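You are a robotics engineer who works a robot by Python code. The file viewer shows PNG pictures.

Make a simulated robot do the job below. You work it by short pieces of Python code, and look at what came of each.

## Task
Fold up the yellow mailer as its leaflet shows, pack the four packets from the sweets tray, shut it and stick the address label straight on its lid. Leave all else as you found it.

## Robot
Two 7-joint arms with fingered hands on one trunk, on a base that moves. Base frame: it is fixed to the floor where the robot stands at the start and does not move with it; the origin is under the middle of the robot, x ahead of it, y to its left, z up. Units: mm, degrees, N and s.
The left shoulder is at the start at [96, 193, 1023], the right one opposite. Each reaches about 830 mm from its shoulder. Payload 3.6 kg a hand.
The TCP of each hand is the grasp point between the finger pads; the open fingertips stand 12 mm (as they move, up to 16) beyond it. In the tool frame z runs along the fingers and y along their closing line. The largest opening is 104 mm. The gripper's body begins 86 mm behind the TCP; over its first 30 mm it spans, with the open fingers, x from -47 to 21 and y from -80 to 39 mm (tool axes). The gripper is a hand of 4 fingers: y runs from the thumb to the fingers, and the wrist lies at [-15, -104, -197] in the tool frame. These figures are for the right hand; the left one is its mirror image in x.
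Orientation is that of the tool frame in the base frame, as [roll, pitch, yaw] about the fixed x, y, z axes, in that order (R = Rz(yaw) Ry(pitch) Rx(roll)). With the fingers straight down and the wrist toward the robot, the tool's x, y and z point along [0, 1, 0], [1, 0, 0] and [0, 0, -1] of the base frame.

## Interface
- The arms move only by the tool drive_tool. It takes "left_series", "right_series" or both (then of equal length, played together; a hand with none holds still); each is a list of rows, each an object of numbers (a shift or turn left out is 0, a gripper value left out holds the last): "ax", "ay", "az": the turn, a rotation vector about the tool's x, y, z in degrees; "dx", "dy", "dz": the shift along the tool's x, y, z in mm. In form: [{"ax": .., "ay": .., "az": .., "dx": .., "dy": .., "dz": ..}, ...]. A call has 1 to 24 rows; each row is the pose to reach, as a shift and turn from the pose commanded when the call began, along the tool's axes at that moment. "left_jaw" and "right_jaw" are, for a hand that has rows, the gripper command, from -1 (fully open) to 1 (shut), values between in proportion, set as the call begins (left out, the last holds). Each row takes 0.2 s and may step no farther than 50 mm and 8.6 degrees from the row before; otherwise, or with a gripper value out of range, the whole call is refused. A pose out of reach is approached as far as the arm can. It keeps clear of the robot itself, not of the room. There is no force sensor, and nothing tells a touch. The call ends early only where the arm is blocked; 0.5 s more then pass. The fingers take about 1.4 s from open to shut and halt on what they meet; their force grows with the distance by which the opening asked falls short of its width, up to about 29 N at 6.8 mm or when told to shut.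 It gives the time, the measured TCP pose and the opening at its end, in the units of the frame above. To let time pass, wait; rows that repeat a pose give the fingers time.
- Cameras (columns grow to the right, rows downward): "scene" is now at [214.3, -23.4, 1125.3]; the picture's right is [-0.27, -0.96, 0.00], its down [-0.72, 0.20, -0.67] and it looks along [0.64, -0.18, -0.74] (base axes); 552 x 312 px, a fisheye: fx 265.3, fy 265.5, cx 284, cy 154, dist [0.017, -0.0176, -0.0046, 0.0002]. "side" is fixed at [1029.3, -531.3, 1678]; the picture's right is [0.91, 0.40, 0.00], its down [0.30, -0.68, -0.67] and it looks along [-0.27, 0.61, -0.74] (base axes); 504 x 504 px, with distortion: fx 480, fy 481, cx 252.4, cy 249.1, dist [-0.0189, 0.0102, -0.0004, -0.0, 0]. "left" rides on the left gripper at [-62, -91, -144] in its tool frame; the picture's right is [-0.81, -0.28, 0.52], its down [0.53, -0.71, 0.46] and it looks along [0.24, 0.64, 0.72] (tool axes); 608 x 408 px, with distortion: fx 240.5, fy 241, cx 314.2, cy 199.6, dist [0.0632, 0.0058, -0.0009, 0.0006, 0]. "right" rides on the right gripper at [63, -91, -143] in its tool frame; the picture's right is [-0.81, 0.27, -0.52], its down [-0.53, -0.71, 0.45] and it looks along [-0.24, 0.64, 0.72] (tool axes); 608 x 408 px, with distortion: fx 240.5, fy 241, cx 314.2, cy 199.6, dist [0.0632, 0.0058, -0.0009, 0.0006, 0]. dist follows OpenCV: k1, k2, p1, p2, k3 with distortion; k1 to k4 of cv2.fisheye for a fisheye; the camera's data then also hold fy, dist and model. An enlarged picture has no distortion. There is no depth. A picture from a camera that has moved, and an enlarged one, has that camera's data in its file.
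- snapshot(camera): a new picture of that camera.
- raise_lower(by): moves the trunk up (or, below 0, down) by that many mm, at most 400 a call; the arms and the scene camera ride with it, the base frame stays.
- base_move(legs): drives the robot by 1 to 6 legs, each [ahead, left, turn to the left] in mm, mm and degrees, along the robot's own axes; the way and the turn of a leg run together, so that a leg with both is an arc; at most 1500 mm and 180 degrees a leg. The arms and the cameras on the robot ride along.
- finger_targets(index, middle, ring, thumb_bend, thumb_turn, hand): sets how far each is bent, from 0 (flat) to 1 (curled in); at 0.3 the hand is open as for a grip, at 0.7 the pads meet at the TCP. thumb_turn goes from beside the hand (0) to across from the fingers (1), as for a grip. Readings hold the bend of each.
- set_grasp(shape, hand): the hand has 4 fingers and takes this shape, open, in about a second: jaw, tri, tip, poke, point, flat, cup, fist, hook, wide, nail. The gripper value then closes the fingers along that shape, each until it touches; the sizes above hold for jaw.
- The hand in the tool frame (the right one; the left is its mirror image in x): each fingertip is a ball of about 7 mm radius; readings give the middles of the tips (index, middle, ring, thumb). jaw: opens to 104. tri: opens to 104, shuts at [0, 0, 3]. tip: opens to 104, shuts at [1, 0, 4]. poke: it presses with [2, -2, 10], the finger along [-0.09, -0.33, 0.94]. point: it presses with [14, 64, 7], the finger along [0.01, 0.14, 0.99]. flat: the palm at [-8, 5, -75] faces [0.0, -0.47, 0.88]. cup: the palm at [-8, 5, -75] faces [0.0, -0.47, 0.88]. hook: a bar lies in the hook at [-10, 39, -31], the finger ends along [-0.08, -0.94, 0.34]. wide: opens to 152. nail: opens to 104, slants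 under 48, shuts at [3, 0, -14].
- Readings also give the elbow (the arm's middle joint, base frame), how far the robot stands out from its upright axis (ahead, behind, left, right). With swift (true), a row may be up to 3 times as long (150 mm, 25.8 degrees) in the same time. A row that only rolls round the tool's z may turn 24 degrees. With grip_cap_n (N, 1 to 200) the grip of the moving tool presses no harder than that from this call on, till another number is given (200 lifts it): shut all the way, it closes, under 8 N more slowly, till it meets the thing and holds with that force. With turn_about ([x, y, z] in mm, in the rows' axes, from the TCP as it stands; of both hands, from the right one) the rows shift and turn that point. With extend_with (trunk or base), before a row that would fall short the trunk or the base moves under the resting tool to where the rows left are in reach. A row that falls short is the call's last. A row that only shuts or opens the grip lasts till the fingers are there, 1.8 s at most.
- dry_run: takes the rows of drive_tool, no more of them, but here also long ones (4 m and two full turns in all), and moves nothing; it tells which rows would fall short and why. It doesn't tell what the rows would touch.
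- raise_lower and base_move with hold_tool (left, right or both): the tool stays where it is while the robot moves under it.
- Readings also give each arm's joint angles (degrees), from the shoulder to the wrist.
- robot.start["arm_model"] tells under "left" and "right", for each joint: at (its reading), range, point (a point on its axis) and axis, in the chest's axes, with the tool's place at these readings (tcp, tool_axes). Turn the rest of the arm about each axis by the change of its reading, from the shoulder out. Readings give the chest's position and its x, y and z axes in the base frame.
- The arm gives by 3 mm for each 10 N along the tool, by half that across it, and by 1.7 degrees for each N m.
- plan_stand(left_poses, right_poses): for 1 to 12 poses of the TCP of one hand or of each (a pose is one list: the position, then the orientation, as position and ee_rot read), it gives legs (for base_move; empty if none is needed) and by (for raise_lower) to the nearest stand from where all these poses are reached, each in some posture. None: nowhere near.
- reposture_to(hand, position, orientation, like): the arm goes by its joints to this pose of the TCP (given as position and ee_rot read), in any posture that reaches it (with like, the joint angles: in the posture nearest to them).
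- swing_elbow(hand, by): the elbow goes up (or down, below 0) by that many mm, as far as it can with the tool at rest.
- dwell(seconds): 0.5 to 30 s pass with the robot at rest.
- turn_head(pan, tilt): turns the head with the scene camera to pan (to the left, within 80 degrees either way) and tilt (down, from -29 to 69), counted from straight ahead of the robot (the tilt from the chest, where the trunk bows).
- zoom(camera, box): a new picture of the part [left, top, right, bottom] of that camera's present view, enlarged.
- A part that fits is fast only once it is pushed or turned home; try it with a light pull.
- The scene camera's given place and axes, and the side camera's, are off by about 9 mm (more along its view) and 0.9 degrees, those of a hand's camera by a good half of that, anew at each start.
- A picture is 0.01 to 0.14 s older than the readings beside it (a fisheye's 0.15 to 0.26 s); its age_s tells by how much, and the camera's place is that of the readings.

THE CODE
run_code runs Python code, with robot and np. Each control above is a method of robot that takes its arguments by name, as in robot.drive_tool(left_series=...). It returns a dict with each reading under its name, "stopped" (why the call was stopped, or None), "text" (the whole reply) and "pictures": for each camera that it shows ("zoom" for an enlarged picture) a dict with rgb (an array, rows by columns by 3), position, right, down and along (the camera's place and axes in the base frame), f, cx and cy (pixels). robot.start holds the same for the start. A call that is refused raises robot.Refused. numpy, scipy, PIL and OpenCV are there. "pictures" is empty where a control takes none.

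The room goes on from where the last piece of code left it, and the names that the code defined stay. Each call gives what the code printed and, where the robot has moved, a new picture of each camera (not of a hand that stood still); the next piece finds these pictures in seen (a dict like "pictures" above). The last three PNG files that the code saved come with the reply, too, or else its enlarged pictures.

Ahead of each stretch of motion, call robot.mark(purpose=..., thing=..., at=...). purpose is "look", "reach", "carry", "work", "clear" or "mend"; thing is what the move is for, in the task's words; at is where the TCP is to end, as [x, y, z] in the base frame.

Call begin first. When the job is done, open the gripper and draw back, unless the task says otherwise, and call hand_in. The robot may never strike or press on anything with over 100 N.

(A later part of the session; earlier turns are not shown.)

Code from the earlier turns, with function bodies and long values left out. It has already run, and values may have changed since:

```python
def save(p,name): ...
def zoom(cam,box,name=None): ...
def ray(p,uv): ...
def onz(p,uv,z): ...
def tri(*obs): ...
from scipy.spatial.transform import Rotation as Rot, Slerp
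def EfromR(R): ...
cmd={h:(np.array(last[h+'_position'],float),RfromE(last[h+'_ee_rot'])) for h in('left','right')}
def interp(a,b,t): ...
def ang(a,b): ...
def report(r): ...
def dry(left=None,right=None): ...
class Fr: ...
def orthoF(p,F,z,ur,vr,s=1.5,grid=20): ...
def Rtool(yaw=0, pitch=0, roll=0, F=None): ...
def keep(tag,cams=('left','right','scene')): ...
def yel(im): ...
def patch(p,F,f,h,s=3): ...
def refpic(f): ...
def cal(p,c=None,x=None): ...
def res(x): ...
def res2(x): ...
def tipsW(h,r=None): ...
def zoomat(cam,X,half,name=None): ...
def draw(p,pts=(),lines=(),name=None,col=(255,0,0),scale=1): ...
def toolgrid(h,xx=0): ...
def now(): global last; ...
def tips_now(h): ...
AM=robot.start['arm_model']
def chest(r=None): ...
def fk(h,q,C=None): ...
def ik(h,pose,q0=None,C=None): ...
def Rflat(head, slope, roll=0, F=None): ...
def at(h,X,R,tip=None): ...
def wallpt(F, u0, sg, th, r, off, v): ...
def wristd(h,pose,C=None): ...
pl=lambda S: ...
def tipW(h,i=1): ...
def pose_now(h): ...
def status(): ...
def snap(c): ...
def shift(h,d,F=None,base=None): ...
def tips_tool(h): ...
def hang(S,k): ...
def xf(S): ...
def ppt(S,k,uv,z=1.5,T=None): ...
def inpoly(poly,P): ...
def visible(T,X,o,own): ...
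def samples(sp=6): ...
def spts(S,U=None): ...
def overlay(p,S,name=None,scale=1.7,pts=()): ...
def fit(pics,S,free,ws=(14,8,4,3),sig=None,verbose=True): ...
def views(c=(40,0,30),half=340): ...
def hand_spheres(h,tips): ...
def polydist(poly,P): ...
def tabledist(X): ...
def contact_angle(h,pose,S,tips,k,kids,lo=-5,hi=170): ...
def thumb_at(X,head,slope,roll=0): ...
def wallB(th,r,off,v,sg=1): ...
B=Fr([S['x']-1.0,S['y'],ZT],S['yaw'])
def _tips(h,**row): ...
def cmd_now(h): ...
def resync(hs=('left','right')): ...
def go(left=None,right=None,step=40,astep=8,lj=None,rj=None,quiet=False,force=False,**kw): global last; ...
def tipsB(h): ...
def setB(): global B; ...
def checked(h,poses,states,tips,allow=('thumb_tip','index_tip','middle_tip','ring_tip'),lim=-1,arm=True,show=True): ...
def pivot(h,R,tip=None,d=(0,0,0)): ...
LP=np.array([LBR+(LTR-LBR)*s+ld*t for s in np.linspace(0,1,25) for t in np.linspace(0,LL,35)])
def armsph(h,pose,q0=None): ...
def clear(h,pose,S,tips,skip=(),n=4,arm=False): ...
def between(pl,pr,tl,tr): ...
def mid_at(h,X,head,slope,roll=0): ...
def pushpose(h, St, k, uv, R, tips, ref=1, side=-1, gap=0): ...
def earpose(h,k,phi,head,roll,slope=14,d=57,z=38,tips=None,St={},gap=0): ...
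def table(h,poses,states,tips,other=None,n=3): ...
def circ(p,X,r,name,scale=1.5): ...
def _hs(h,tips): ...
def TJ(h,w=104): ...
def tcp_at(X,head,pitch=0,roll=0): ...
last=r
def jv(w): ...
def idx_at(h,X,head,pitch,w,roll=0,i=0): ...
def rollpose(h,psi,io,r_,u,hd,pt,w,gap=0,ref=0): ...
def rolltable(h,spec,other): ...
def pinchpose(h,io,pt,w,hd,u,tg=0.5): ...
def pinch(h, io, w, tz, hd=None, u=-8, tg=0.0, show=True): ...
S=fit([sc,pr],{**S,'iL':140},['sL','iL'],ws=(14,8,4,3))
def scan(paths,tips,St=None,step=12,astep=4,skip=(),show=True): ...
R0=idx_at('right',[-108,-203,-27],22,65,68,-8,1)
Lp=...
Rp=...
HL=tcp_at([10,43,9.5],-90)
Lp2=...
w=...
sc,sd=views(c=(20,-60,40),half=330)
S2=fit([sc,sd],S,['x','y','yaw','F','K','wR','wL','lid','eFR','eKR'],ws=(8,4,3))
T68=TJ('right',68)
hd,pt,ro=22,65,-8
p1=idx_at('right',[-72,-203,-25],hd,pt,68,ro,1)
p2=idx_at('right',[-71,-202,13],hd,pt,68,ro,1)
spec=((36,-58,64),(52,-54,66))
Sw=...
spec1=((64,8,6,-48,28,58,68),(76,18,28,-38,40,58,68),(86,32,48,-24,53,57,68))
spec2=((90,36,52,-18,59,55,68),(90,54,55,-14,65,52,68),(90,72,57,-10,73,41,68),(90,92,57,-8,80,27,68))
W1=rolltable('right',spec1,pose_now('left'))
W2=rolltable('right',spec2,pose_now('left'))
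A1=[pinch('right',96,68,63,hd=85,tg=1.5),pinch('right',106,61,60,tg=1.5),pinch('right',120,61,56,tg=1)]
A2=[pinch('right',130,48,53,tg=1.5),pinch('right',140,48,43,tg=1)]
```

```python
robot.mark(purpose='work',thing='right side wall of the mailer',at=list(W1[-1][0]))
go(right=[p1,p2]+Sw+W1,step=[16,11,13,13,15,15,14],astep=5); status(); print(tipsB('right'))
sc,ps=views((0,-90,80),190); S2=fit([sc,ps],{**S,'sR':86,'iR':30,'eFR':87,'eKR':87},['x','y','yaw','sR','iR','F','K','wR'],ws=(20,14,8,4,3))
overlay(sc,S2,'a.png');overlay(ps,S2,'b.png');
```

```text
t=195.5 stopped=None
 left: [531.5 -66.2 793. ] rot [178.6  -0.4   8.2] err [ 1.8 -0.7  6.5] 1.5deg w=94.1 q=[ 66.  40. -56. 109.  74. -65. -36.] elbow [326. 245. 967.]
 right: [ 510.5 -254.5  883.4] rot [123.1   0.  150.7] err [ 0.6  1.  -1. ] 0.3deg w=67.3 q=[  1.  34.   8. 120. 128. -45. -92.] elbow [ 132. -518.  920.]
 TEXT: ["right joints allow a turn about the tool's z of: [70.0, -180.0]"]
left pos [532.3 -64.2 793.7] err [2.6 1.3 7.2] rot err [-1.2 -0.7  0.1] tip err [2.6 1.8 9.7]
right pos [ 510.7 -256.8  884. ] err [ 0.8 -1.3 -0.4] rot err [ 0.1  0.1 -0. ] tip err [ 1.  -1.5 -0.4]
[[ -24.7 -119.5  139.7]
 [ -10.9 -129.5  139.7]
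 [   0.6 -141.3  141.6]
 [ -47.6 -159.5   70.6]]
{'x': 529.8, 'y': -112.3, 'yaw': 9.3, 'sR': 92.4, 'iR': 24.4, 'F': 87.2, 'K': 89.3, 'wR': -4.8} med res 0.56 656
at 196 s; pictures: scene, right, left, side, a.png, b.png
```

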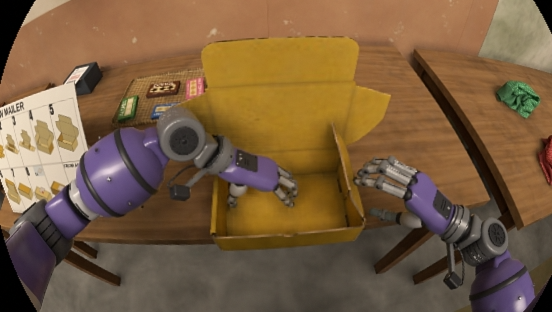

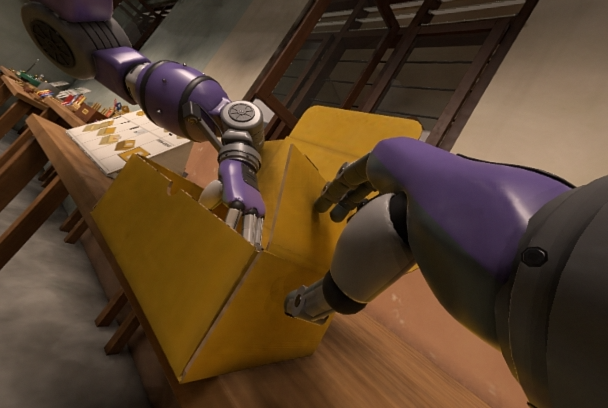

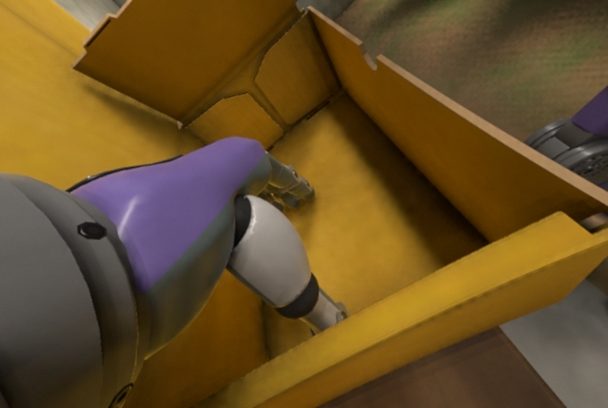

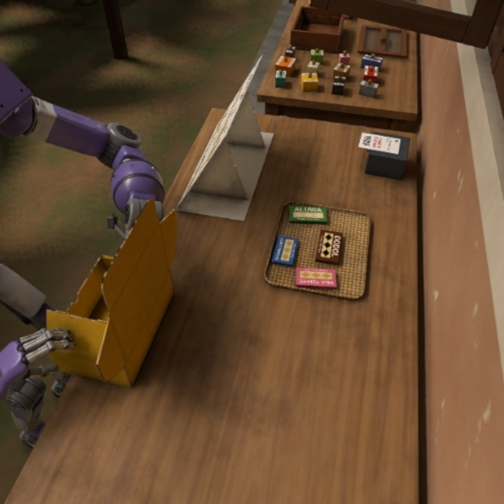

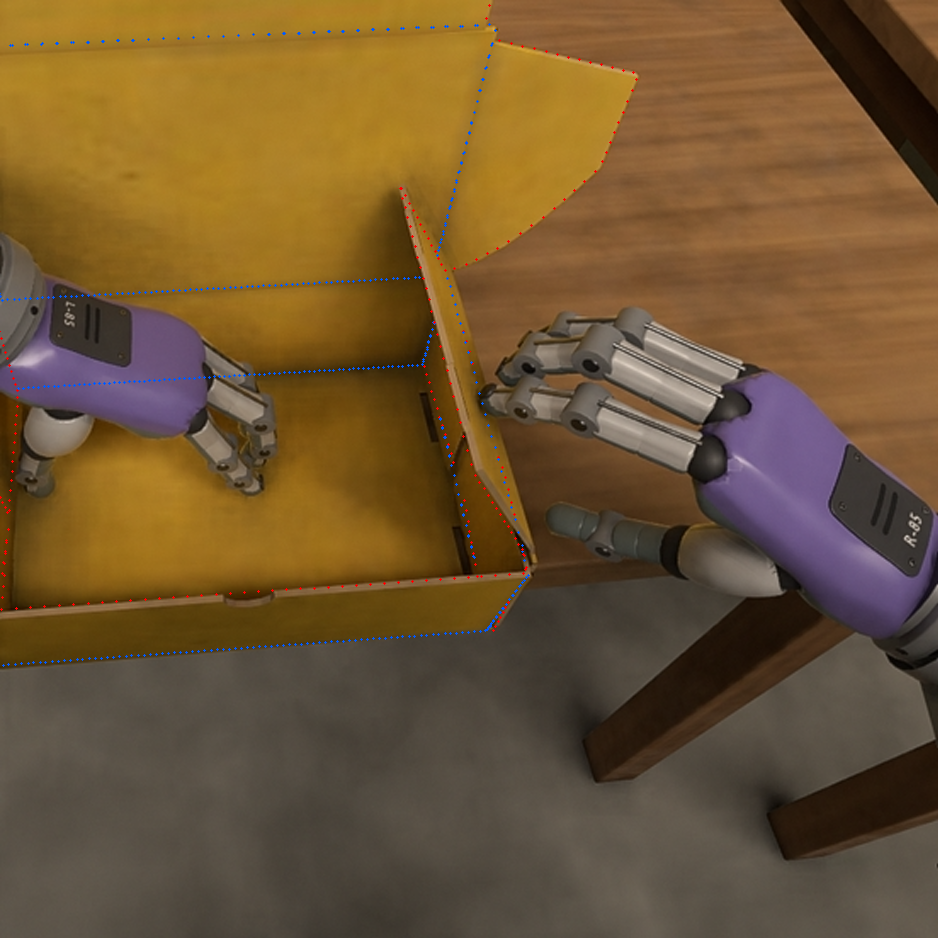

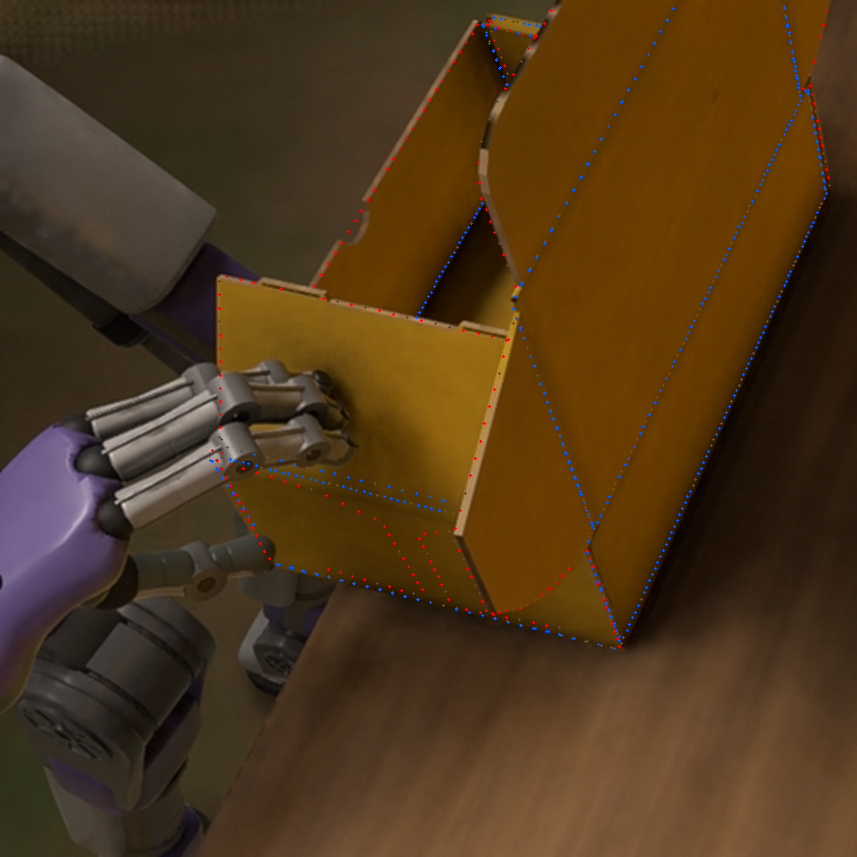

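```python
S.update({k:S2[k] for k in('x','y','yaw','F','K','wR')}); S.update(sR=90,eFR=90,eKR=90); setB(); print(tipsB('left'))
W2=rolltable('right',spec2,pose_now('left'))
A1=[pinch('right',106,61,60,hd=87,tg=1.5),pinch('right',120,61,56,tg=1)]
print(between(pose_now('left'),A1[-1],TJ('left'),TJ('right',61)))
robot.mark(purpose='work',thing='right inner flap of the mailer',at=list(A1[-1][0]))
go(right=W2,step=13,astep=5,quiet=True)
go(right=A1,rj=jv(61),step=9,astep=5); status(); print(tipsB('right'))
sc,ps=views((0,-70,60),190); pl=snap('left'); S2=fit([sc,ps],{**S,'iR':118},['x','y','yaw','sR','iR','F','K'],ws=(14,8,4,3))
overlay(sc,S2,'a.png');overlay(pl,S2,'b.png');
```

```text
[[  3.6 -11.7  12.9]
 [ 20.5 -13.4  12.1]
 [ 37.4 -15.1  16.3]
 [ 12.1 102.5  12. ]]
(90, 36) F [ -18.  -101.4  139. ] T [ -38.4 -146.9   72.4] [(-0.0, 'iR', 'index_tip'), (10.2, 'sR', 'thumb_tip'), (13.3, 'eFR', 'thumb_tip'), (14.0, 'pR', 'thumb_tip')] 370 109.8
(90, 54) F [-14.  -84.5 130.9] T [ -30.9 -135.    66.9] [(-1.7, 'sR', 'thumb_tip'), (0.0, 'iR', 'index_tip'), (1.4, 'eFR', 'thumb_tip'), (9.9, 'pR', 'thumb')] 381 91.6
(90, 72) F [-10.  -71.4 116.9] T [ -23.  -134.5   64.2] [(-2.2, 'sR', 'thumb_tip'), (-0.0, 'iR', 'index_tip'), (0.9, 'eFR', 'thumb_tip'), (7.9, 'pR', 'thumb')] 386 71.1
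(90, 92) F [ -8.  -64.7  97.5] T [ -15.1 -139.6   61.9] [(-0.2, 'iR', 'middle_tip'), (2.9, 'sR', 'thumb_tip'), (6.0, 'eFR', 'thumb_tip'), (9.3, 'pR', 'thumb')] 387 51.3
(106, 61, 60) res 0.3 pitch 21.0 r 53 tcp [  -6.2 -103.9   77.9] [(1.3, 'iR', 'middle_tip'), (1.5, 'sR', 'thumb_tip'), (4.6, 'eFR', 'thumb_tip'), (7.5, 'pR', 'thumb')]
(120, 61, 56) res 0.2 pitch 10.0 r 61 tcp [  -8.  -100.5   67. ] [(0.8, 'iR', 'middle_tip'), (1.0, 'sR', 'thumb_tip'), (4.1, 'eFR', 'thumb_tip'), (4.2, 'pR', 'thumb')]
(31.9, 'middle', 'ring_tip')
t=204.1 stopped=None
 left: [532.2 -64.2 793.2] rot [178.4  -0.6   8.1] err [2.5 1.3 6.7] 1.7deg w=93.2 q=[ 66.  40. -56. 109.  74. -65. -37.] elbow [322. 246. 970.]
 right: [ 536.2 -213.   845.3] rot [ 170.1    0.3 -170.6] err [-1.9 -0.2  1.3] 0.3deg w=62.0 q=[ 58.  47. -38. 110.  93. -73. -55.] elbow [ 361. -535.  976.]
 TEXT: ["right joints allow a turn about the tool's z of: [120.0, -160.0]"]
left pos [531.9 -63.1 791.9] err [2.2 2.4 5.4] rot err [-1.6 -0.8  0.2] tip err [2.2 3.1 8.5]
right pos [ 537.4 -213.8  845.4] err [-0.7 -0.9  1.5] rot err [-0.1 -0.1  0.2] tip err [-1.2 -0.9  1.3]
[[ -15.   -63.    71.4]
 [   2.2  -62.8   71.5]
 [  17.3  -63.2   74.5]
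 [  -8.8 -138.    59.5]]
{'x': 529.9, 'y': -107.4, 'yaw': 9.4, 'sR': 89.7, 'iR': 125.2, 'F': 86.9, 'K': 89.5} med res 0.55 543
at 205 s; pictures: scene, right, side, a.png, b.png
```

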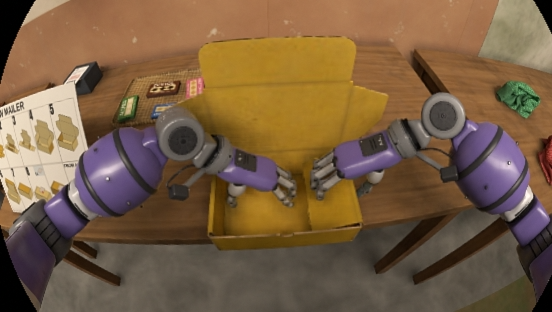

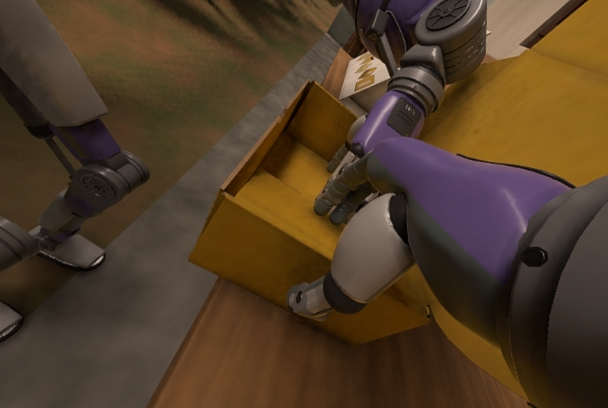

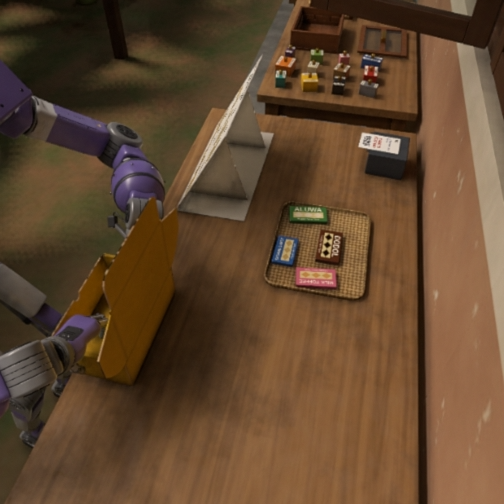

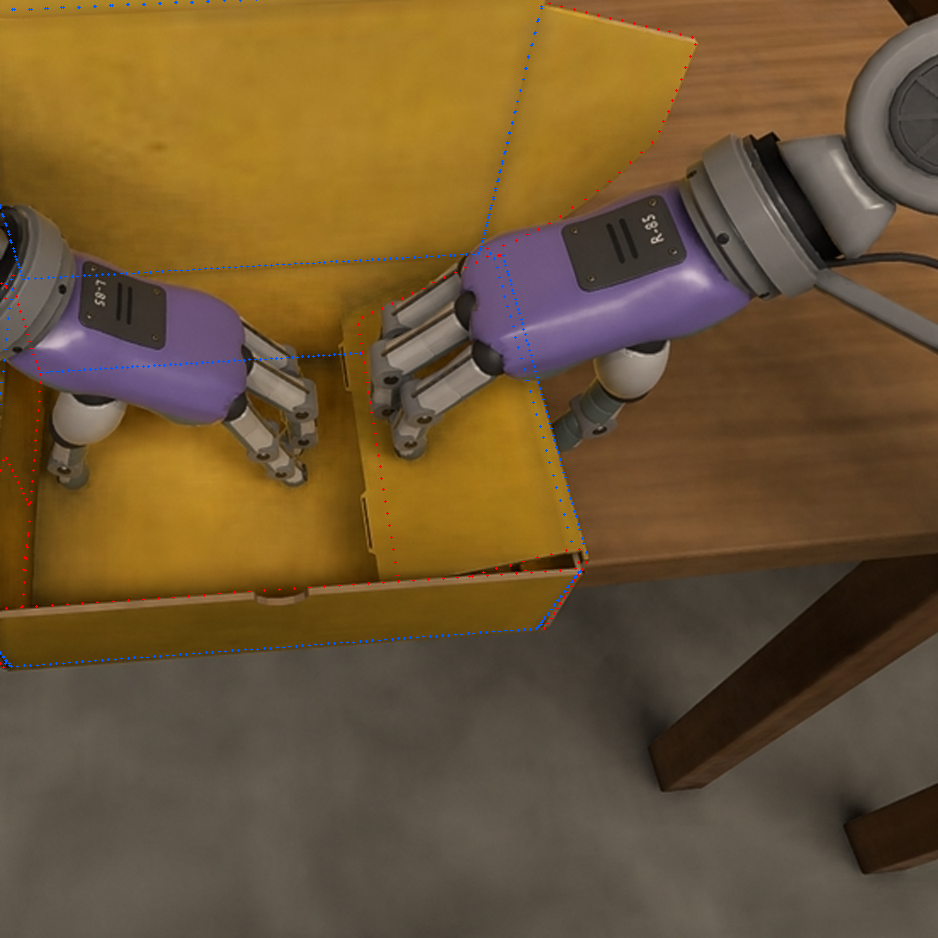

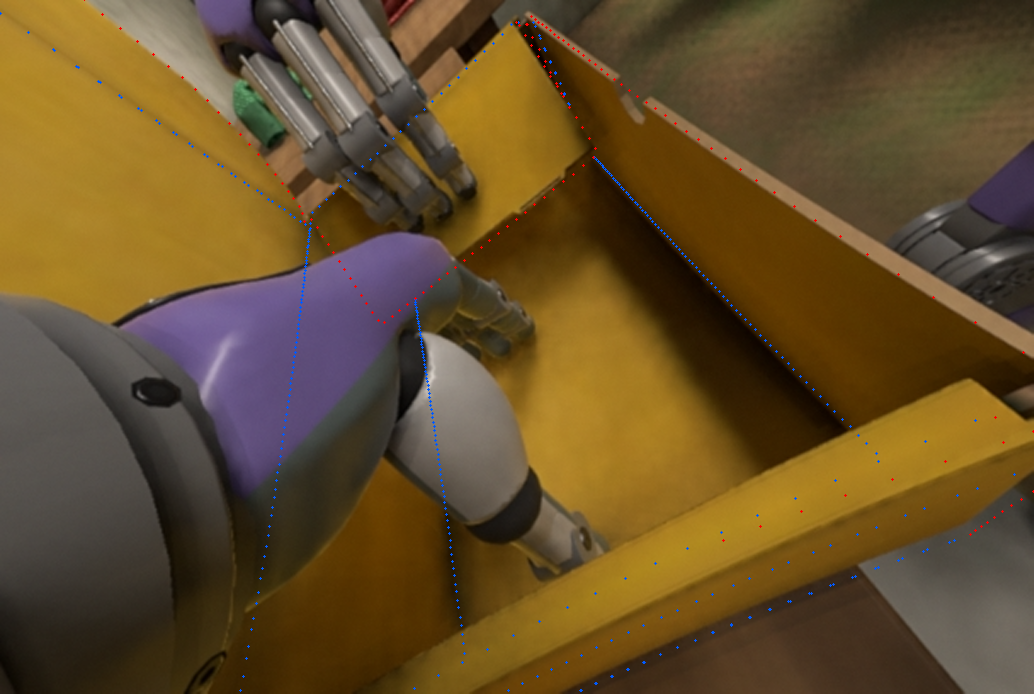

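```python
S.update({k:S2[k] for k in('x','y','yaw','F','K')}); setB(); print(tipsB('right'))
A2=[pinch('right',130,48,53,tg=1.5),pinch('right',140,48,43,tg=1)]
assert all(abs(B.l(p[0])[1]+106)<6 for p in A2)
go(right=A2,rj=jv(47),step=9,astep=5,quiet=True)
go(right=[tcp_at([-8,-112,45],90,6),tcp_at([-8,-113,41],90,4)],rj=jv(32),step=9,quiet=True)
go(right=[tcp_at([-8,-118,38],90,3),tcp_at([-8,-120,37],90,2)],rj=jv(18),step=9,quiet=True); print(last['right_gripper_width'],tipsB('right'))
pf=tcp_at([-8,-123,36.5],90,2)
go(right=[pf,pf,pf],rj=1,step=9,grip_cap_n=200); status(); print(tipsB('right'))
save(zoomat('left',B.w([0,-110,20]),110),'b.png'); zoomat('scene',B.w([0,-110,30]),110,'c.png');
```

```text
[[ -16.3  -68.8   71.4]
 [   1.1  -67.6   71.4]
 [  16.3  -68.    74.4]
 [ -10.  -142.8   59.4]]
(130, 48, 53) res 0.0 pitch 12.5 r 49 tcp [  -8.  -107.9   64.3] [(1.0, 'iR', 'middle_tip'), (1.5, 'sR', 'thumb_tip'), (4.6, 'eFR', 'thumb_tip'), (8.1, 'pR', 'thumb')]
(140, 48, 43) res 0.0 pitch 8.0 r 58 tcp [  -8.  -106.6   51.9] [(1.0, 'iR', 'middle_tip'), (1.0, 'sR', 'thumb_tip'), (4.1, 'eFR', 'thumb_tip'), (7.3, 'pR', 'thumb')]
24.9 [[ -14.5  -96.1   39.1]
 [   3.   -95.    40.1]
 [  19.1  -95.6   43.1]
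 [  -8.6 -128.5   40.7]]
t=212.1 stopped=None
 left: [530.6 -65.4 793.8] rot [178.7  -0.4   8. ] err [0.9 0.1 7.3] 1.4deg w=91.6 q=[ 66.  40. -56. 109.  74. -65. -36.] elbow [326. 248. 970.]
 right: [ 540.7 -224.3  819. ] rot [ 177.1    0.2 -170.4] err [-1.4  5.8  5.5] 0.9deg w=22.8 q=[ 60.  47. -41. 109.  86. -75. -53.] elbow [ 366. -535.  978.]
 TEXT: ["right joints allow a turn about the tool's z of: [170.0, -160.0]"]
left pos [531.4 -62.6 793.5] err [1.7 2.9 7. ] rot err [-1.4 -0.7  0. ] tip err [1.5 3.4 9.9]
right pos [ 541.6 -224.4  819.7] err [-0.4  5.7  6.2] rot err [0.8 0.  0. ] tip err [-0.5  5.3  7.6]
[[ -15.3  -96.7   39.4]
 [   1.8  -97.5   40.4]
 [  19.1  -97.4   43.5]
 [  -8.5 -129.3   41. ]]
at 213 s; pictures: scene, right, side, b.png, c.png
```

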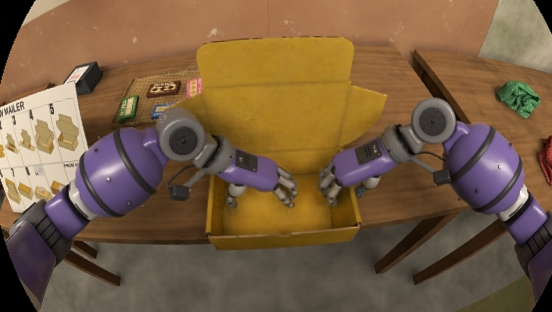

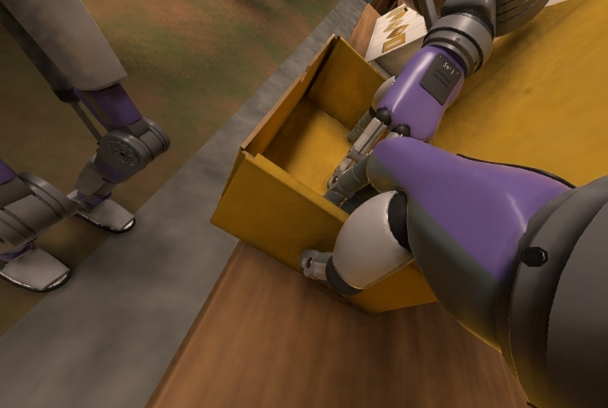

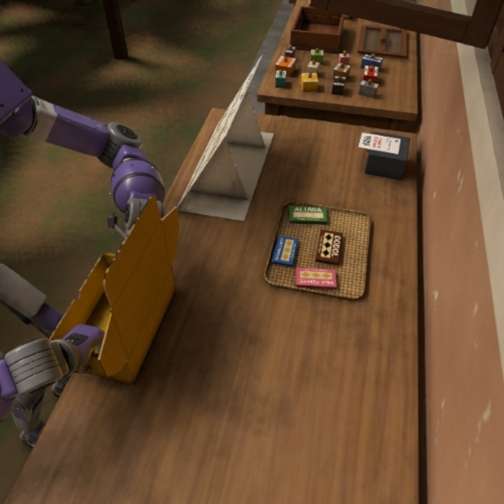

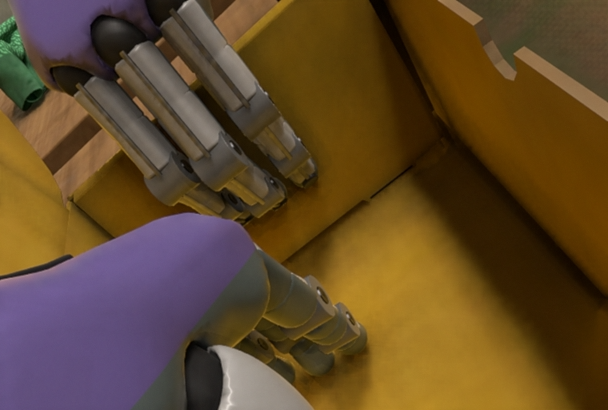

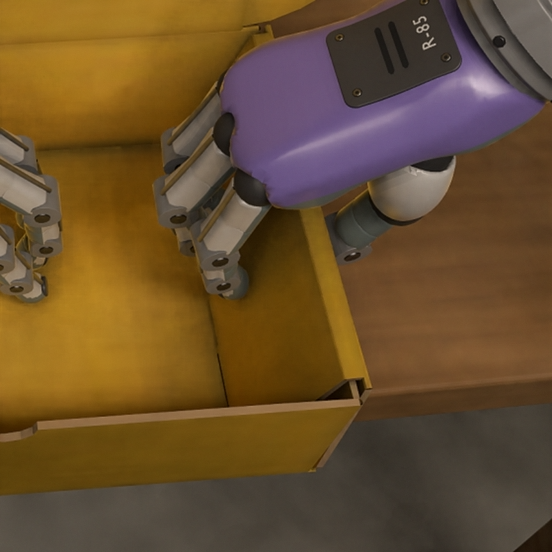

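```python
pf=tcp_at([-8,-119,44],90,2)
go(right=[pf],rj=1,step=4,quiet=True)
last=robot.dwell(seconds=1.0); print(last['right_gripper_width']); status(); print(tipsB('right'))
save(zoomat('left',B.w([0,-110,20]),110),'b.png'); zoomat('scene',B.w([0,-110,30]),110,'c.png');
```

```text
8.8
left pos [531.5 -62.6 792.3] err [1.8 2.9 5.8] rot err [-1.3 -0.7 -0. ] tip err [1.5 3.3 8.5]
right pos [ 541.7 -227.5  821. ] err [ 0.3 -1.4  0. ] rot err [-0.1  0.1 -0.5] tip err [ 1.2 -1.3 -0.1]
[[ -17.1 -110.6   42. ]
 [   2.3 -109.9   43.9]
 [  18.5 -110.7   45.9]
 [  -9.1 -129.3   42. ]]
at 218 s; pictures: scene, right, side, b.png, c.png
```

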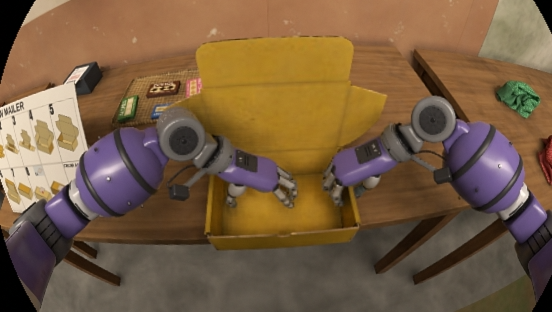

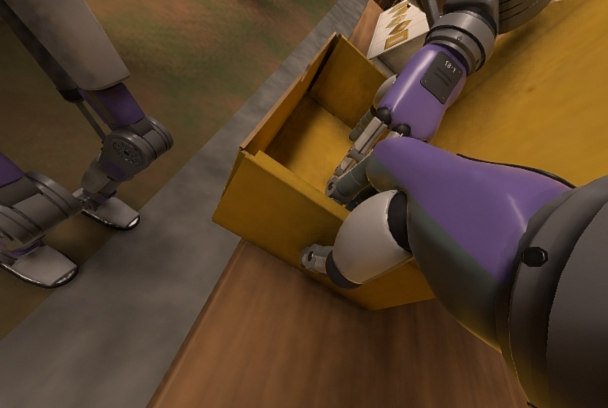

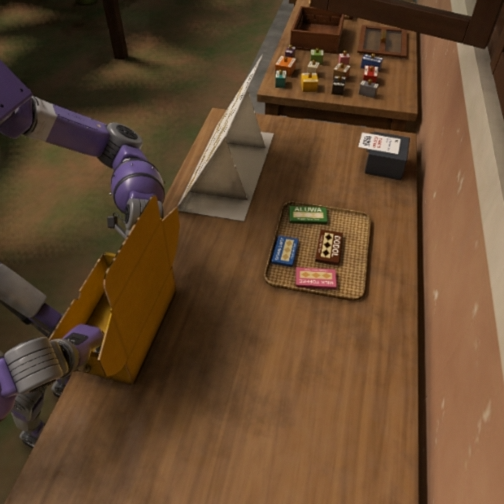

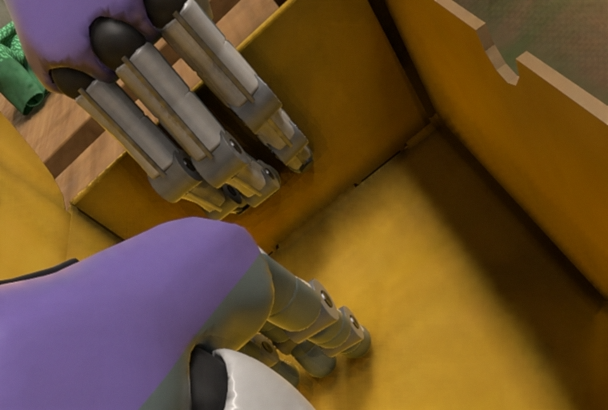

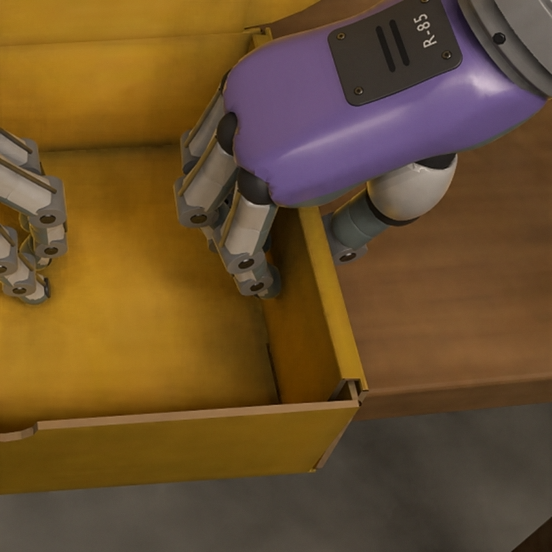

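```python
S.update(iR=180,sR=90)
sc,ps=views((20,0,100),300); S2=fit([sc,ps],S,['x','y','yaw','F','K','wR','wL','lid'],ws=(8,4,3)); S.update(S2); setB()
zt=zoomat('side',[860,270,785],190,'a.png')
zl=zoomat('side',[930,640,830],130,'b.png')
zs=zoomat('scene',[930,640,830],130,'c.png')
```

```text
{'x': 528.7, 'y': -103.8, 'yaw': 9.2, 'F': 87.4, 'K': 88.4, 'wR': -4.5, 'wL': -1.3, 'lid': 0.8} med res 0.47 881
at 222 s; pictures: a.png, b.png, c.png
```

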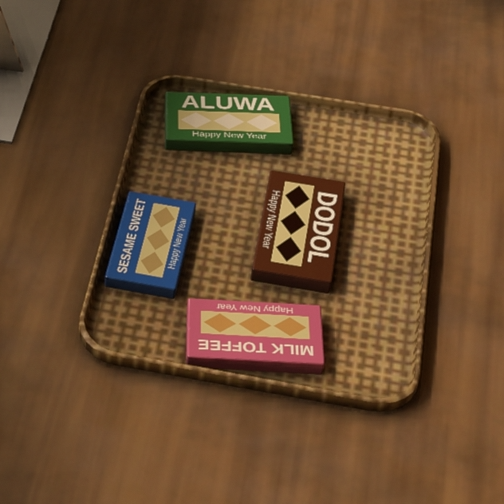

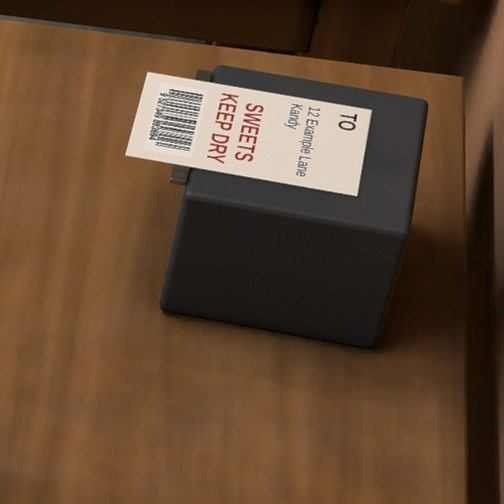

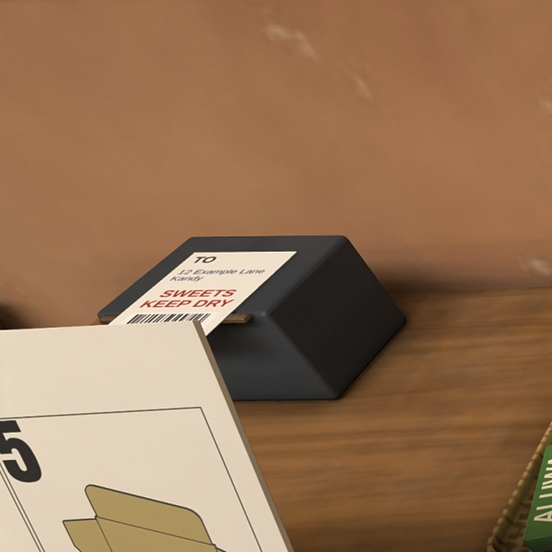

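```python
TF=Fr([478,-121,777],10.4)
for nm,a_,b_ in (('lab far L',(370,108),(197,251)),('lab far R',(359,196),(297,251)),('blk top far R',(408,236),(346,238)),('blk top near R',(186,197),(262,315)),('blk bot near R',(161,311),(337,398)),('blk bot far R',(377,349),(407,321))):
    X,e=tri((zl,a_),(zs,b_)); print(nm,X,e,TF.l(X))
zL=tri((zl,(359,196)),(zs,(297,251)))[0][2]
for uv in((147,72),(125,156),(359,196),(370,108)): print(uv,TF.l(onz(zl,uv,zL)))
for nm,c in dict(green=[(167,92),(290,96),(293,143),(165,139)],blue=[(129,192),(196,201),(174,287),(106,279)],brown=[(271,171),(346,180),(331,280),(251,271)],pink=[(188,298),(323,305),(325,364),(186,356)]).items():
    P=TF.l(np.array([onz(zt,uv,777+24) for uv in c])); print(nm,P.mean(0),np.round(np.linalg.norm(P-np.roll(P,-1,0),axis=1)),np.degrees(np.arctan2(*(P[1]-P[0]+P[2]-P[3])[1::-1])))
print([TF.l(onz(zt,uv,777+12)) for uv in((150,73),(442,110),(415,408),(76,355))])
print('leaflet',TF.l(LP).min(0),TF.l(LP).max(0))
def pv(p): return list(map(float,np.r_[p[0],Rot.from_matrix(p[1]).as_euler('xyz',degrees=True)]))
for a_ in (450,550,650,750):
    r=robot.plan_stand(left_poses=[pv((TF.w([a_,100,30]),Rtool(0,10,0,TF)))]); print(a_,r['text'])
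```

```text
lab far L [961.1 749.9 853. ] [1.5, 1.5] [632.4 769.4  76. ]
lab far R [971.3 677.7 850.6] [0.8, 0.8] [629.4 696.5  73.6]
blk top far R [999.9 660.7 846.6] [0.8, 0.8] [654.4 674.6  69.6]
blk top near R [891.8 649.4 846.5] [0.1, 0.1] [546.1 683.   69.5]
blk bot near R [892.4 646.5 776.2] [0.3, 0.3] [546.1 680.1  -0.8]
blk bot far R [1001.2  662.2  774.2] [1.2, 1.2] [656.  675.9  -2.8]
(147, 72) [518.6 781.4  73.6]
(125, 156) [513.4 704.4  73.6]
(359, 196) [629.4 697.8  73.6]
(370, 108) [633.  775.7  73.6]
green [408.7 441.   24. ] [ 99.  54. 100.  55.] 10.70701834612733
blue [372.6 298.1  24. ] [51. 88. 49. 90.] 3.5528746987538398
brown [478.  338.2  24. ] [ 57. 104.  58. 105.] 4.169923552989493
pink [459.8 229.   24. ] [96. 54. 96. 53.] 9.259386404422406
[array([336.4, 491.4,  12. ]), array([574.9, 502.2,  12. ]), array([575.9, 195.9,  12. ]), array([339.6, 187.5,  12. ])]
leaflet [ 45.5 392.6  -0. ] [196.  820.6 266.6]
450 legs: [[150.0, 0.0, 0.0]]
by: 0.0
550 legs: [[225.0, 0.0, 0.0]]
by: -100.0
650 legs: [[225.0, 0.0, 0.0], [0.0, 0.0, -30.0]]
by: -100.0
750 legs: [[300.0, 150.0, 0.0], [0.0, 0.0, -30.0]]
by: 0.0
at 225 s; pictures: scene, side
```

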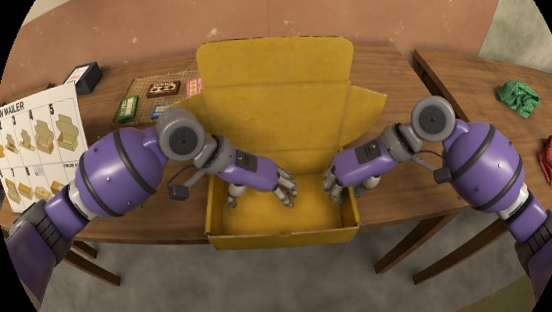

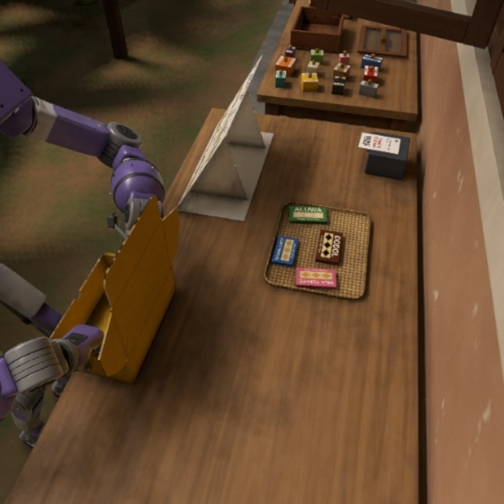

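```python
print(AM['left']['range'],AM['left']['point'],AM['left']['axis'],AM['left']['at'])
print(AM['right']['range'])
print({k:robot.start[k] for k in robot.start if k in('chest position','chest axes','stands out','trunk travel left (down, up)','left_position','left_elbow')})
print(last['stands out'])
pr=snap('right'); pl=snap('left'); sd=snap('side')
def vline(p,name,sc_=1.6):
    L=[]
    for a_ in(0,-100,-200,-300):
        for b_ in(40-110,): L.append([TF.w([a_,b_,z_]) for z_ in(-700,-400,-200,-100,0,100)])
    for z_ in(0,-100,-200,-300): L.append([TF.w([a_,40-110,z_]) for a_ in(0,-150,-300,-450)])
    draw(p,lines=L,name=name,scale=sc_)
vline(pr,'a.png'); vline(sd,'b.png'); save(zoom('scene',[170,212,390,312]),'c.png')
```

```text
[[-66.0, 170.0], [-23.0, 147.0], [-147.0, 147.0], [2.0, 144.0], [-164.0, 164.0], [-115.0, 115.0], [-172.0, 172.0]] [[20.0, 124.6, 0.0], [20.0, 192.6, 0.0], [-14.1, 279.7, -2.9], [-77.9, 490.0, 13.6], [-16.1, 479.7, 87.2], [112.0, 403.5, 214.3], [164.8, 403.5, 198.9]] [[0.0, -1.0, 0.0], [-0.0858, 0.0, 0.9963], [0.3647, -0.9306, 0.0314], [0.7547, 0.2757, -0.5954], [-0.654, 0.3892, -0.6487], [-0.1214, -0.9004, -0.4178], [-0.96, -0.0004, 0.2798]] [94.92, 111.47, -41.15, 128.39, 95.23, -63.5, 25.72]
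[[-66.0, 170.0], [-23.0, 147.0], [-147.0, 147.0], [2.0, 144.0], [-164.0, 164.0], [-115.0, 115.0], [-172.0, 172.0]]
{'left_position': [401.2, 388.4, 941.2], 'left_elbow': [26.1, 489.0, 1091.2], 'trunk travel left (down, up)': [-250.0, 286.0], 'stands out': [503.0, 292.0, 561.0, 560.0], 'chest position': [79.7, -0.6, 1033.8], 'chest axes': [[0.8012, 0.0, -0.5984], [0.0, 1.0, 0.0], [0.5984, 0.0, 0.8012]]}
[487.0, 260.0, 449.0, 485.0]
at 228 s; pictures: a.png, b.png, c.png
```

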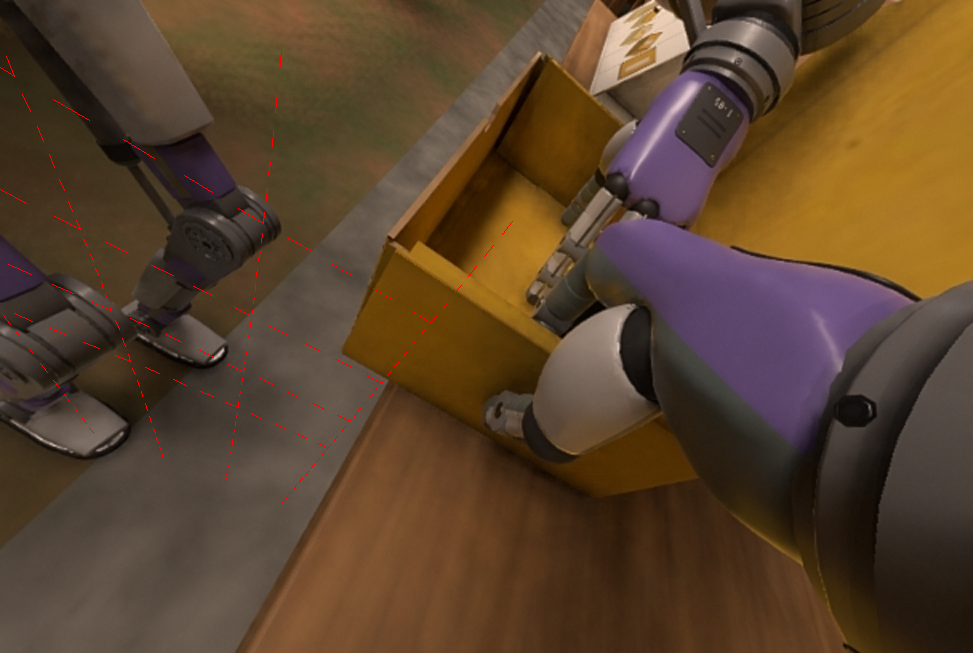

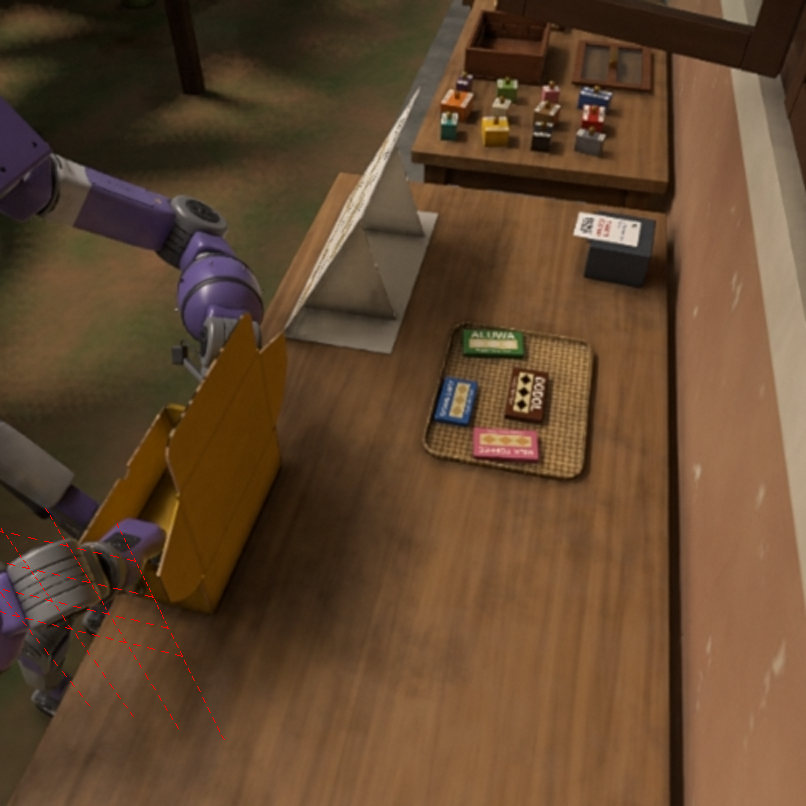

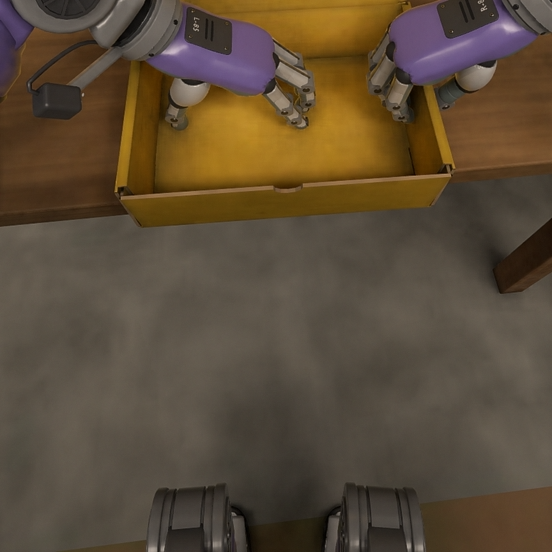

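```python
RF=Fr([124.4,-145.1,0],5.6)
def onplane(p,uv,P0,n):
    d=ray(p,uv)[0]; o=np.array(p['position']); return o+d*((P0-o)@n/(d@n))
nb=RF.w([0,1,0])-RF.w([0,0,0])
zc=zoom('scene',[170,212,390,312]); zc['cam']='scene'; zc=cal(zc)
print(RF.l(tri((zc,(190,488)),(pr,(270/1.6,218/1.6)))[0]))
for yy in (80,110,140):
    print(yy,[np.round(RF.l(onplane(pr,(u/1.6,v/1.6),RF.w([0,yy,0]),nb))[[0,2]]) for u,v in((133,0),(175,60),(215,120),(282,225),(205,240),(228,352))])
print([np.round(RF.l(onplane(sd,(u/1.6,v/1.6),RF.w([0,110,0]),nb))[[0,2]]) for u,v in((0,422),(75,470),(90,500))])
sd2=zoom('side',[0,40,150,340],'a.png')
```

```text
[139.4  96.9 528.6]
80 [array([ 32., 693.]), array([ 60., 668.]), array([ 93., 635.]), array([169., 556.]), array([ 77., 434.]), array([115., 131.])]
110 [array([  0., 666.]), array([ 31., 638.]), array([ 67., 602.]), array([151., 516.]), array([ 49., 381.]), array([92., 48.])]
140 [array([-32., 639.]), array([  2., 609.]), array([ 42., 570.]), array([133., 475.]), array([ 22., 328.]), array([ 68., -35.])]
[array([-33., 710.]), array([ 83., 625.]), array([ 82., 535.])]
at 230 s; pictures: a.png
```

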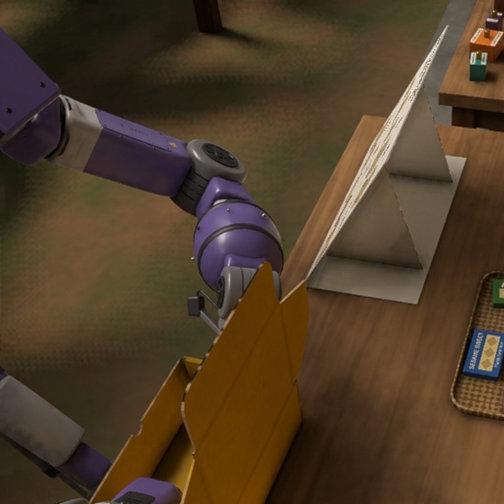

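```python
print('leg foot',TF.l(onz(zc,(503,292),0)),TF.l(onz(zc,(522,290),0)))
def scan2(paths,tips,states,step=14,astep=5,skip=(),S0=None):
    hs=list(paths); prev={h:cmd[h] for h in hs}; Sp=dict(S0 or S); worst={h:99 for h in hs}
    for i in range(len(paths[hs[0]])):
        Sn={**Sp,**states[i]}
        k=max(1,max(max(int(np.ceil(np.linalg.norm(paths[h][i][0]-prev[h][0])/step)),int(np.ceil(ang(prev[h][1],paths[h][i][1])/astep))) for h in hs))
        res={h:{} for h in hs}; bb=(999,)
        for j in range(1,k+1):
            St={q:Sp[q]+(Sn[q]-Sp[q])*j/k for q in Sn}
            ps={h:interp(prev[h],paths[h][i],j/k) for h in hs}; tt={h:(tips[h][i] if isinstance(tips[h],list) else tips[h]) for h in hs}
            for h in hs:
                for d,kk,nm in clear(h,ps[h],St,tt[h],arm=True,n=5,skip=skip):
                    if kk not in res[h] or d<res[h][kk][0]: res[h][kk]=(d,kk,nm)
            if len(hs)==2: bb=min(bb,between(ps['left'],ps['right'],tt['left'],tt['right']))
        for h in hs:
            r_=sorted(res[h].values())[:4]; worst[h]=min(worst[h],r_[0][0]); print(i,h[0],np.round(TF.l(paths[h][i][0])),r_,round(wristd(h,paths[h][i])[1]))
        if len(hs)==2: print('   between',bb)
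        prev={h:paths[h][i] for h in hs}; Sp=Sn
    return worst
def tT(X,head,pitch=0,roll=0): return (TF.w(X),Rtool(head,pitch,roll,TF))
b0=np.array([S['x'],S['y'],777.]); b1=TF.w([240,-165,0]); dyaw=10.4-S['yaw']
def boxat(t):
    c=b0+(b1-b0)*t; Rz=Rot.from_euler('z',dyaw*t,degrees=True).as_matrix()
    return dict(x=c[0],y=c[1],yaw=S['yaw']+dyaw*t),(c+Rz@(cmd['right'][0]-b0)+[0,0,0.5*(t>0)],Rz@cmd['right'][1])
ts=[0,0,0.12,0.5,0.85,1]
Lp=[tcp_at([8,41,35],-90),tcp_at([4,44,112],-90),tT([62,110,135],-75),tT([140,175,135],-50),tT([240,200,125],-22),tT([315,215,120],0)]
Rp=[boxat(t)[1] for t in ts]; Ss=[boxat(t)[0] for t in ts]
print(scan2({'left':Lp,'right':Rp},{'left':TJ('left',80),'right':TJ('right',9)},Ss)); dry(Lp,Rp);
```

```text
leg foot [  29.6 -450.4 -777. ] [  29.8 -491.3 -777. ]
0 l [62. 49. 35.] [(5.3, 'base', 'middle_tip'), (8.3, 'table', 'middle_tip'), (14.8, 'wL', 'wrist'), (20.1, 'lid', 'wrist')] 387
0 r [  43. -115.   44.] [(-1.5, 'sR', 'thumb_tip'), (-0.1, 'iR', 'index_tip'), (1.6, 'eFR', 'thumb_tip'), (3.7, 'eKR', 'middle_tip')] 395
   between (51.9, 'middle', 'middle')
1 l [ 58.  52. 112.] [(18.4, 'wL', 'wrist'), (19.1, 'iL', 'thumb_tip'), (19.2, 'pL', 'thumb_tip'), (21.8, 'eFL', 'thumb_tip')] 360
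1 r [  43. -115.   44.] [(-1.5, 'sR', 'thumb_tip'), (-0.1, 'iR', 'index_tip'), (1.6, 'eFR', 'thumb_tip'), (3.7, 'eKR', 'middle_tip')] 395
   between (53.1, 'middle', 'middle')
2 l [ 62. 110. 135.] [(20.2, 'iL', 'thumb_tip'), (20.2, 'pL', 'thumb_tip'), (22.3, 'sL', 'thumb_tip'), (32.9, 'eFL', 'thumb_tip')] 324
2 r [  66. -136.   44.] [(-1.5, 'sR', 'thumb_tip'), (-0.1, 'iR', 'index_tip'), (1.6, 'eFR', 'thumb_tip'), (3.7, 'eKR', 'middle_tip')] 419
   between (81.8, 'middle', 'middle')
3 l [140. 175. 135.] [(34.3, 'iL', 'middle_tip'), (34.3, 'pL', 'middle_tip'), (34.5, 'wL', 'ring'), (34.7, 'sL', 'middle_tip')] 360
3 r [ 138. -201.   44.] [(-1.5, 'sR', 'thumb_tip'), (-0.1, 'iR', 'index_tip'), (1.6, 'eFR', 'thumb_tip'), (3.7, 'eKR', 'middle_tip')] 503
   between (168.0, 'index', 'middle')
4 l [240. 200. 125.] [(49.2, 'wL', 'middle'), (82.3, 'leaflet', 'forearm'), (99.3, 'pL', 'index_tip'), (99.3, 'sL', 'index_tip')] 425
4 r [ 205. -262.   44.] [(-1.5, 'sR', 'thumb_tip'), (-0.1, 'iR', 'index_tip'), (1.6, 'eFR', 'thumb_tip'), (3.7, 'eKR', 'middle_tip')] 584
   between (300.5, 'index', 'middle')
5 l [315. 215. 120.] [(69.6, 'leaflet', 'forearm'), (106.0, 'table', 'middle_tip'), (125.2, 'wL', 'index'), (192.6, 'pL', 'index_tip')] 485
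5 r [ 233. -288.   44.] [(-1.5, 'sR', 'thumb_tip'), (-0.1, 'iR', 'index_tip'), (1.6, 'eFR', 'thumb_tip'), (3.7, 'eKR', 'middle_tip')] 619
   between (403.5, 'index_tip', 'middle')
{'left': 5.3, 'right': -1.5}
right hand would fall short: row 6 (row 6: the arm is stretched; short by 16.0 mm and 0.0 degrees; the last pose is in reach with the trunk moved by -50.0 mm; with extend_with the robot looks for a place from which the rows are in reach)
left fingertips at the last pose, as now bent (base frame): [[806.0, 152.0, 894.0], [805.0, 169.0, 893.0], [803.0, 186.0, 897.0], [694.0, 136.0, 896.0]]
right fingertips at the last pose, as now bent (base frame): [[752.0, -353.0, 819.0], [768.0, -350.0, 820.0], [784.0, -347.0, 824.0], [761.0, -371.0, 819.0]]
at 232 s; pictures: scene, side
```

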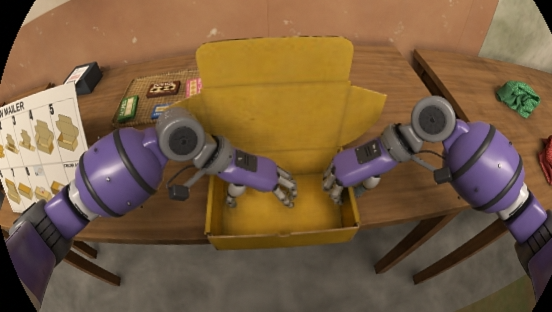

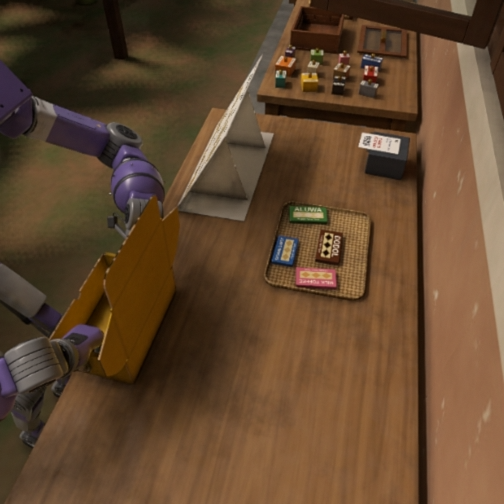

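```python
b1=TF.w([205,-150,0])
Rp=[boxat(t)[1] for t in ts]; Ss=[boxat(t)[0] for t in ts]; print(wristd('right',Rp[-1]))
Lp[0]=tcp_at([8,40,35],-90)
robot.mark(purpose='carry',thing='yellow mailer',at=list(Rp[-1][0]))
go(left=Lp,right=Rp,lj=jv(80),step=[25,35,30,28,28,24])
S.update(Ss[-1]); sc,ps=views((20,0,100),300); S=fit([sc,ps],S,['x','y','yaw','F','K','wR','wL','lid'],ws=(14,8,4,3)); setB(); print(TF.l([S['x'],S['y'],777]))
overlay(sc,S,'a.png'); status()
```

```text
(array([ 757. , -459.8, 1014.8]), np.float64(582.071495473132))
t=237.2 stopped=None
 left: [750.9 145.9 897.8] rot [-179.8    0.   100.2] err [ 1.9 -1.4  0.8] 0.3deg w=79.9 q=[ 83.  36. -44.  84.  37. -76.  35.] elbow [ 383.  239. 1024.]
 right: [ 721.  -353.   822.7] rot [ 177.7    0.1 -169.4] err [-0.9  0.6  1.2] 0.3deg w=8.8 q=[ 88.  32. -41.  41.  89. -93. -96.] elbow [ 469. -455. 1041.]
 TEXT: ["left joints allow a turn about the tool's z of: [80.0, -90.0]", "right joints allow a turn about the tool's z of: [240.0, -10.0]"]
{'x': 715.9, 'y': -227.2, 'yaw': 7.4, 'F': 86.6, 'K': 88.1, 'wR': -5.3, 'wL': -1.1, 'lid': 1.7} med res 0.57 1128
[ 214.8 -147.4    0. ]
left pos [750.6 146.4 896.5] err [ 1.6 -1.  -0.5] rot err [ 0.   0.  -0.1] tip err [ 1.7 -1.2 -0.5]
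right pos [ 723.1 -351.7  823. ] err [1.1 2.  1.5] rot err [0.1 0.1 0.1] tip err [1.  1.9 1.7]
at 237 s; pictures: scene, right, left, side, a.png
```

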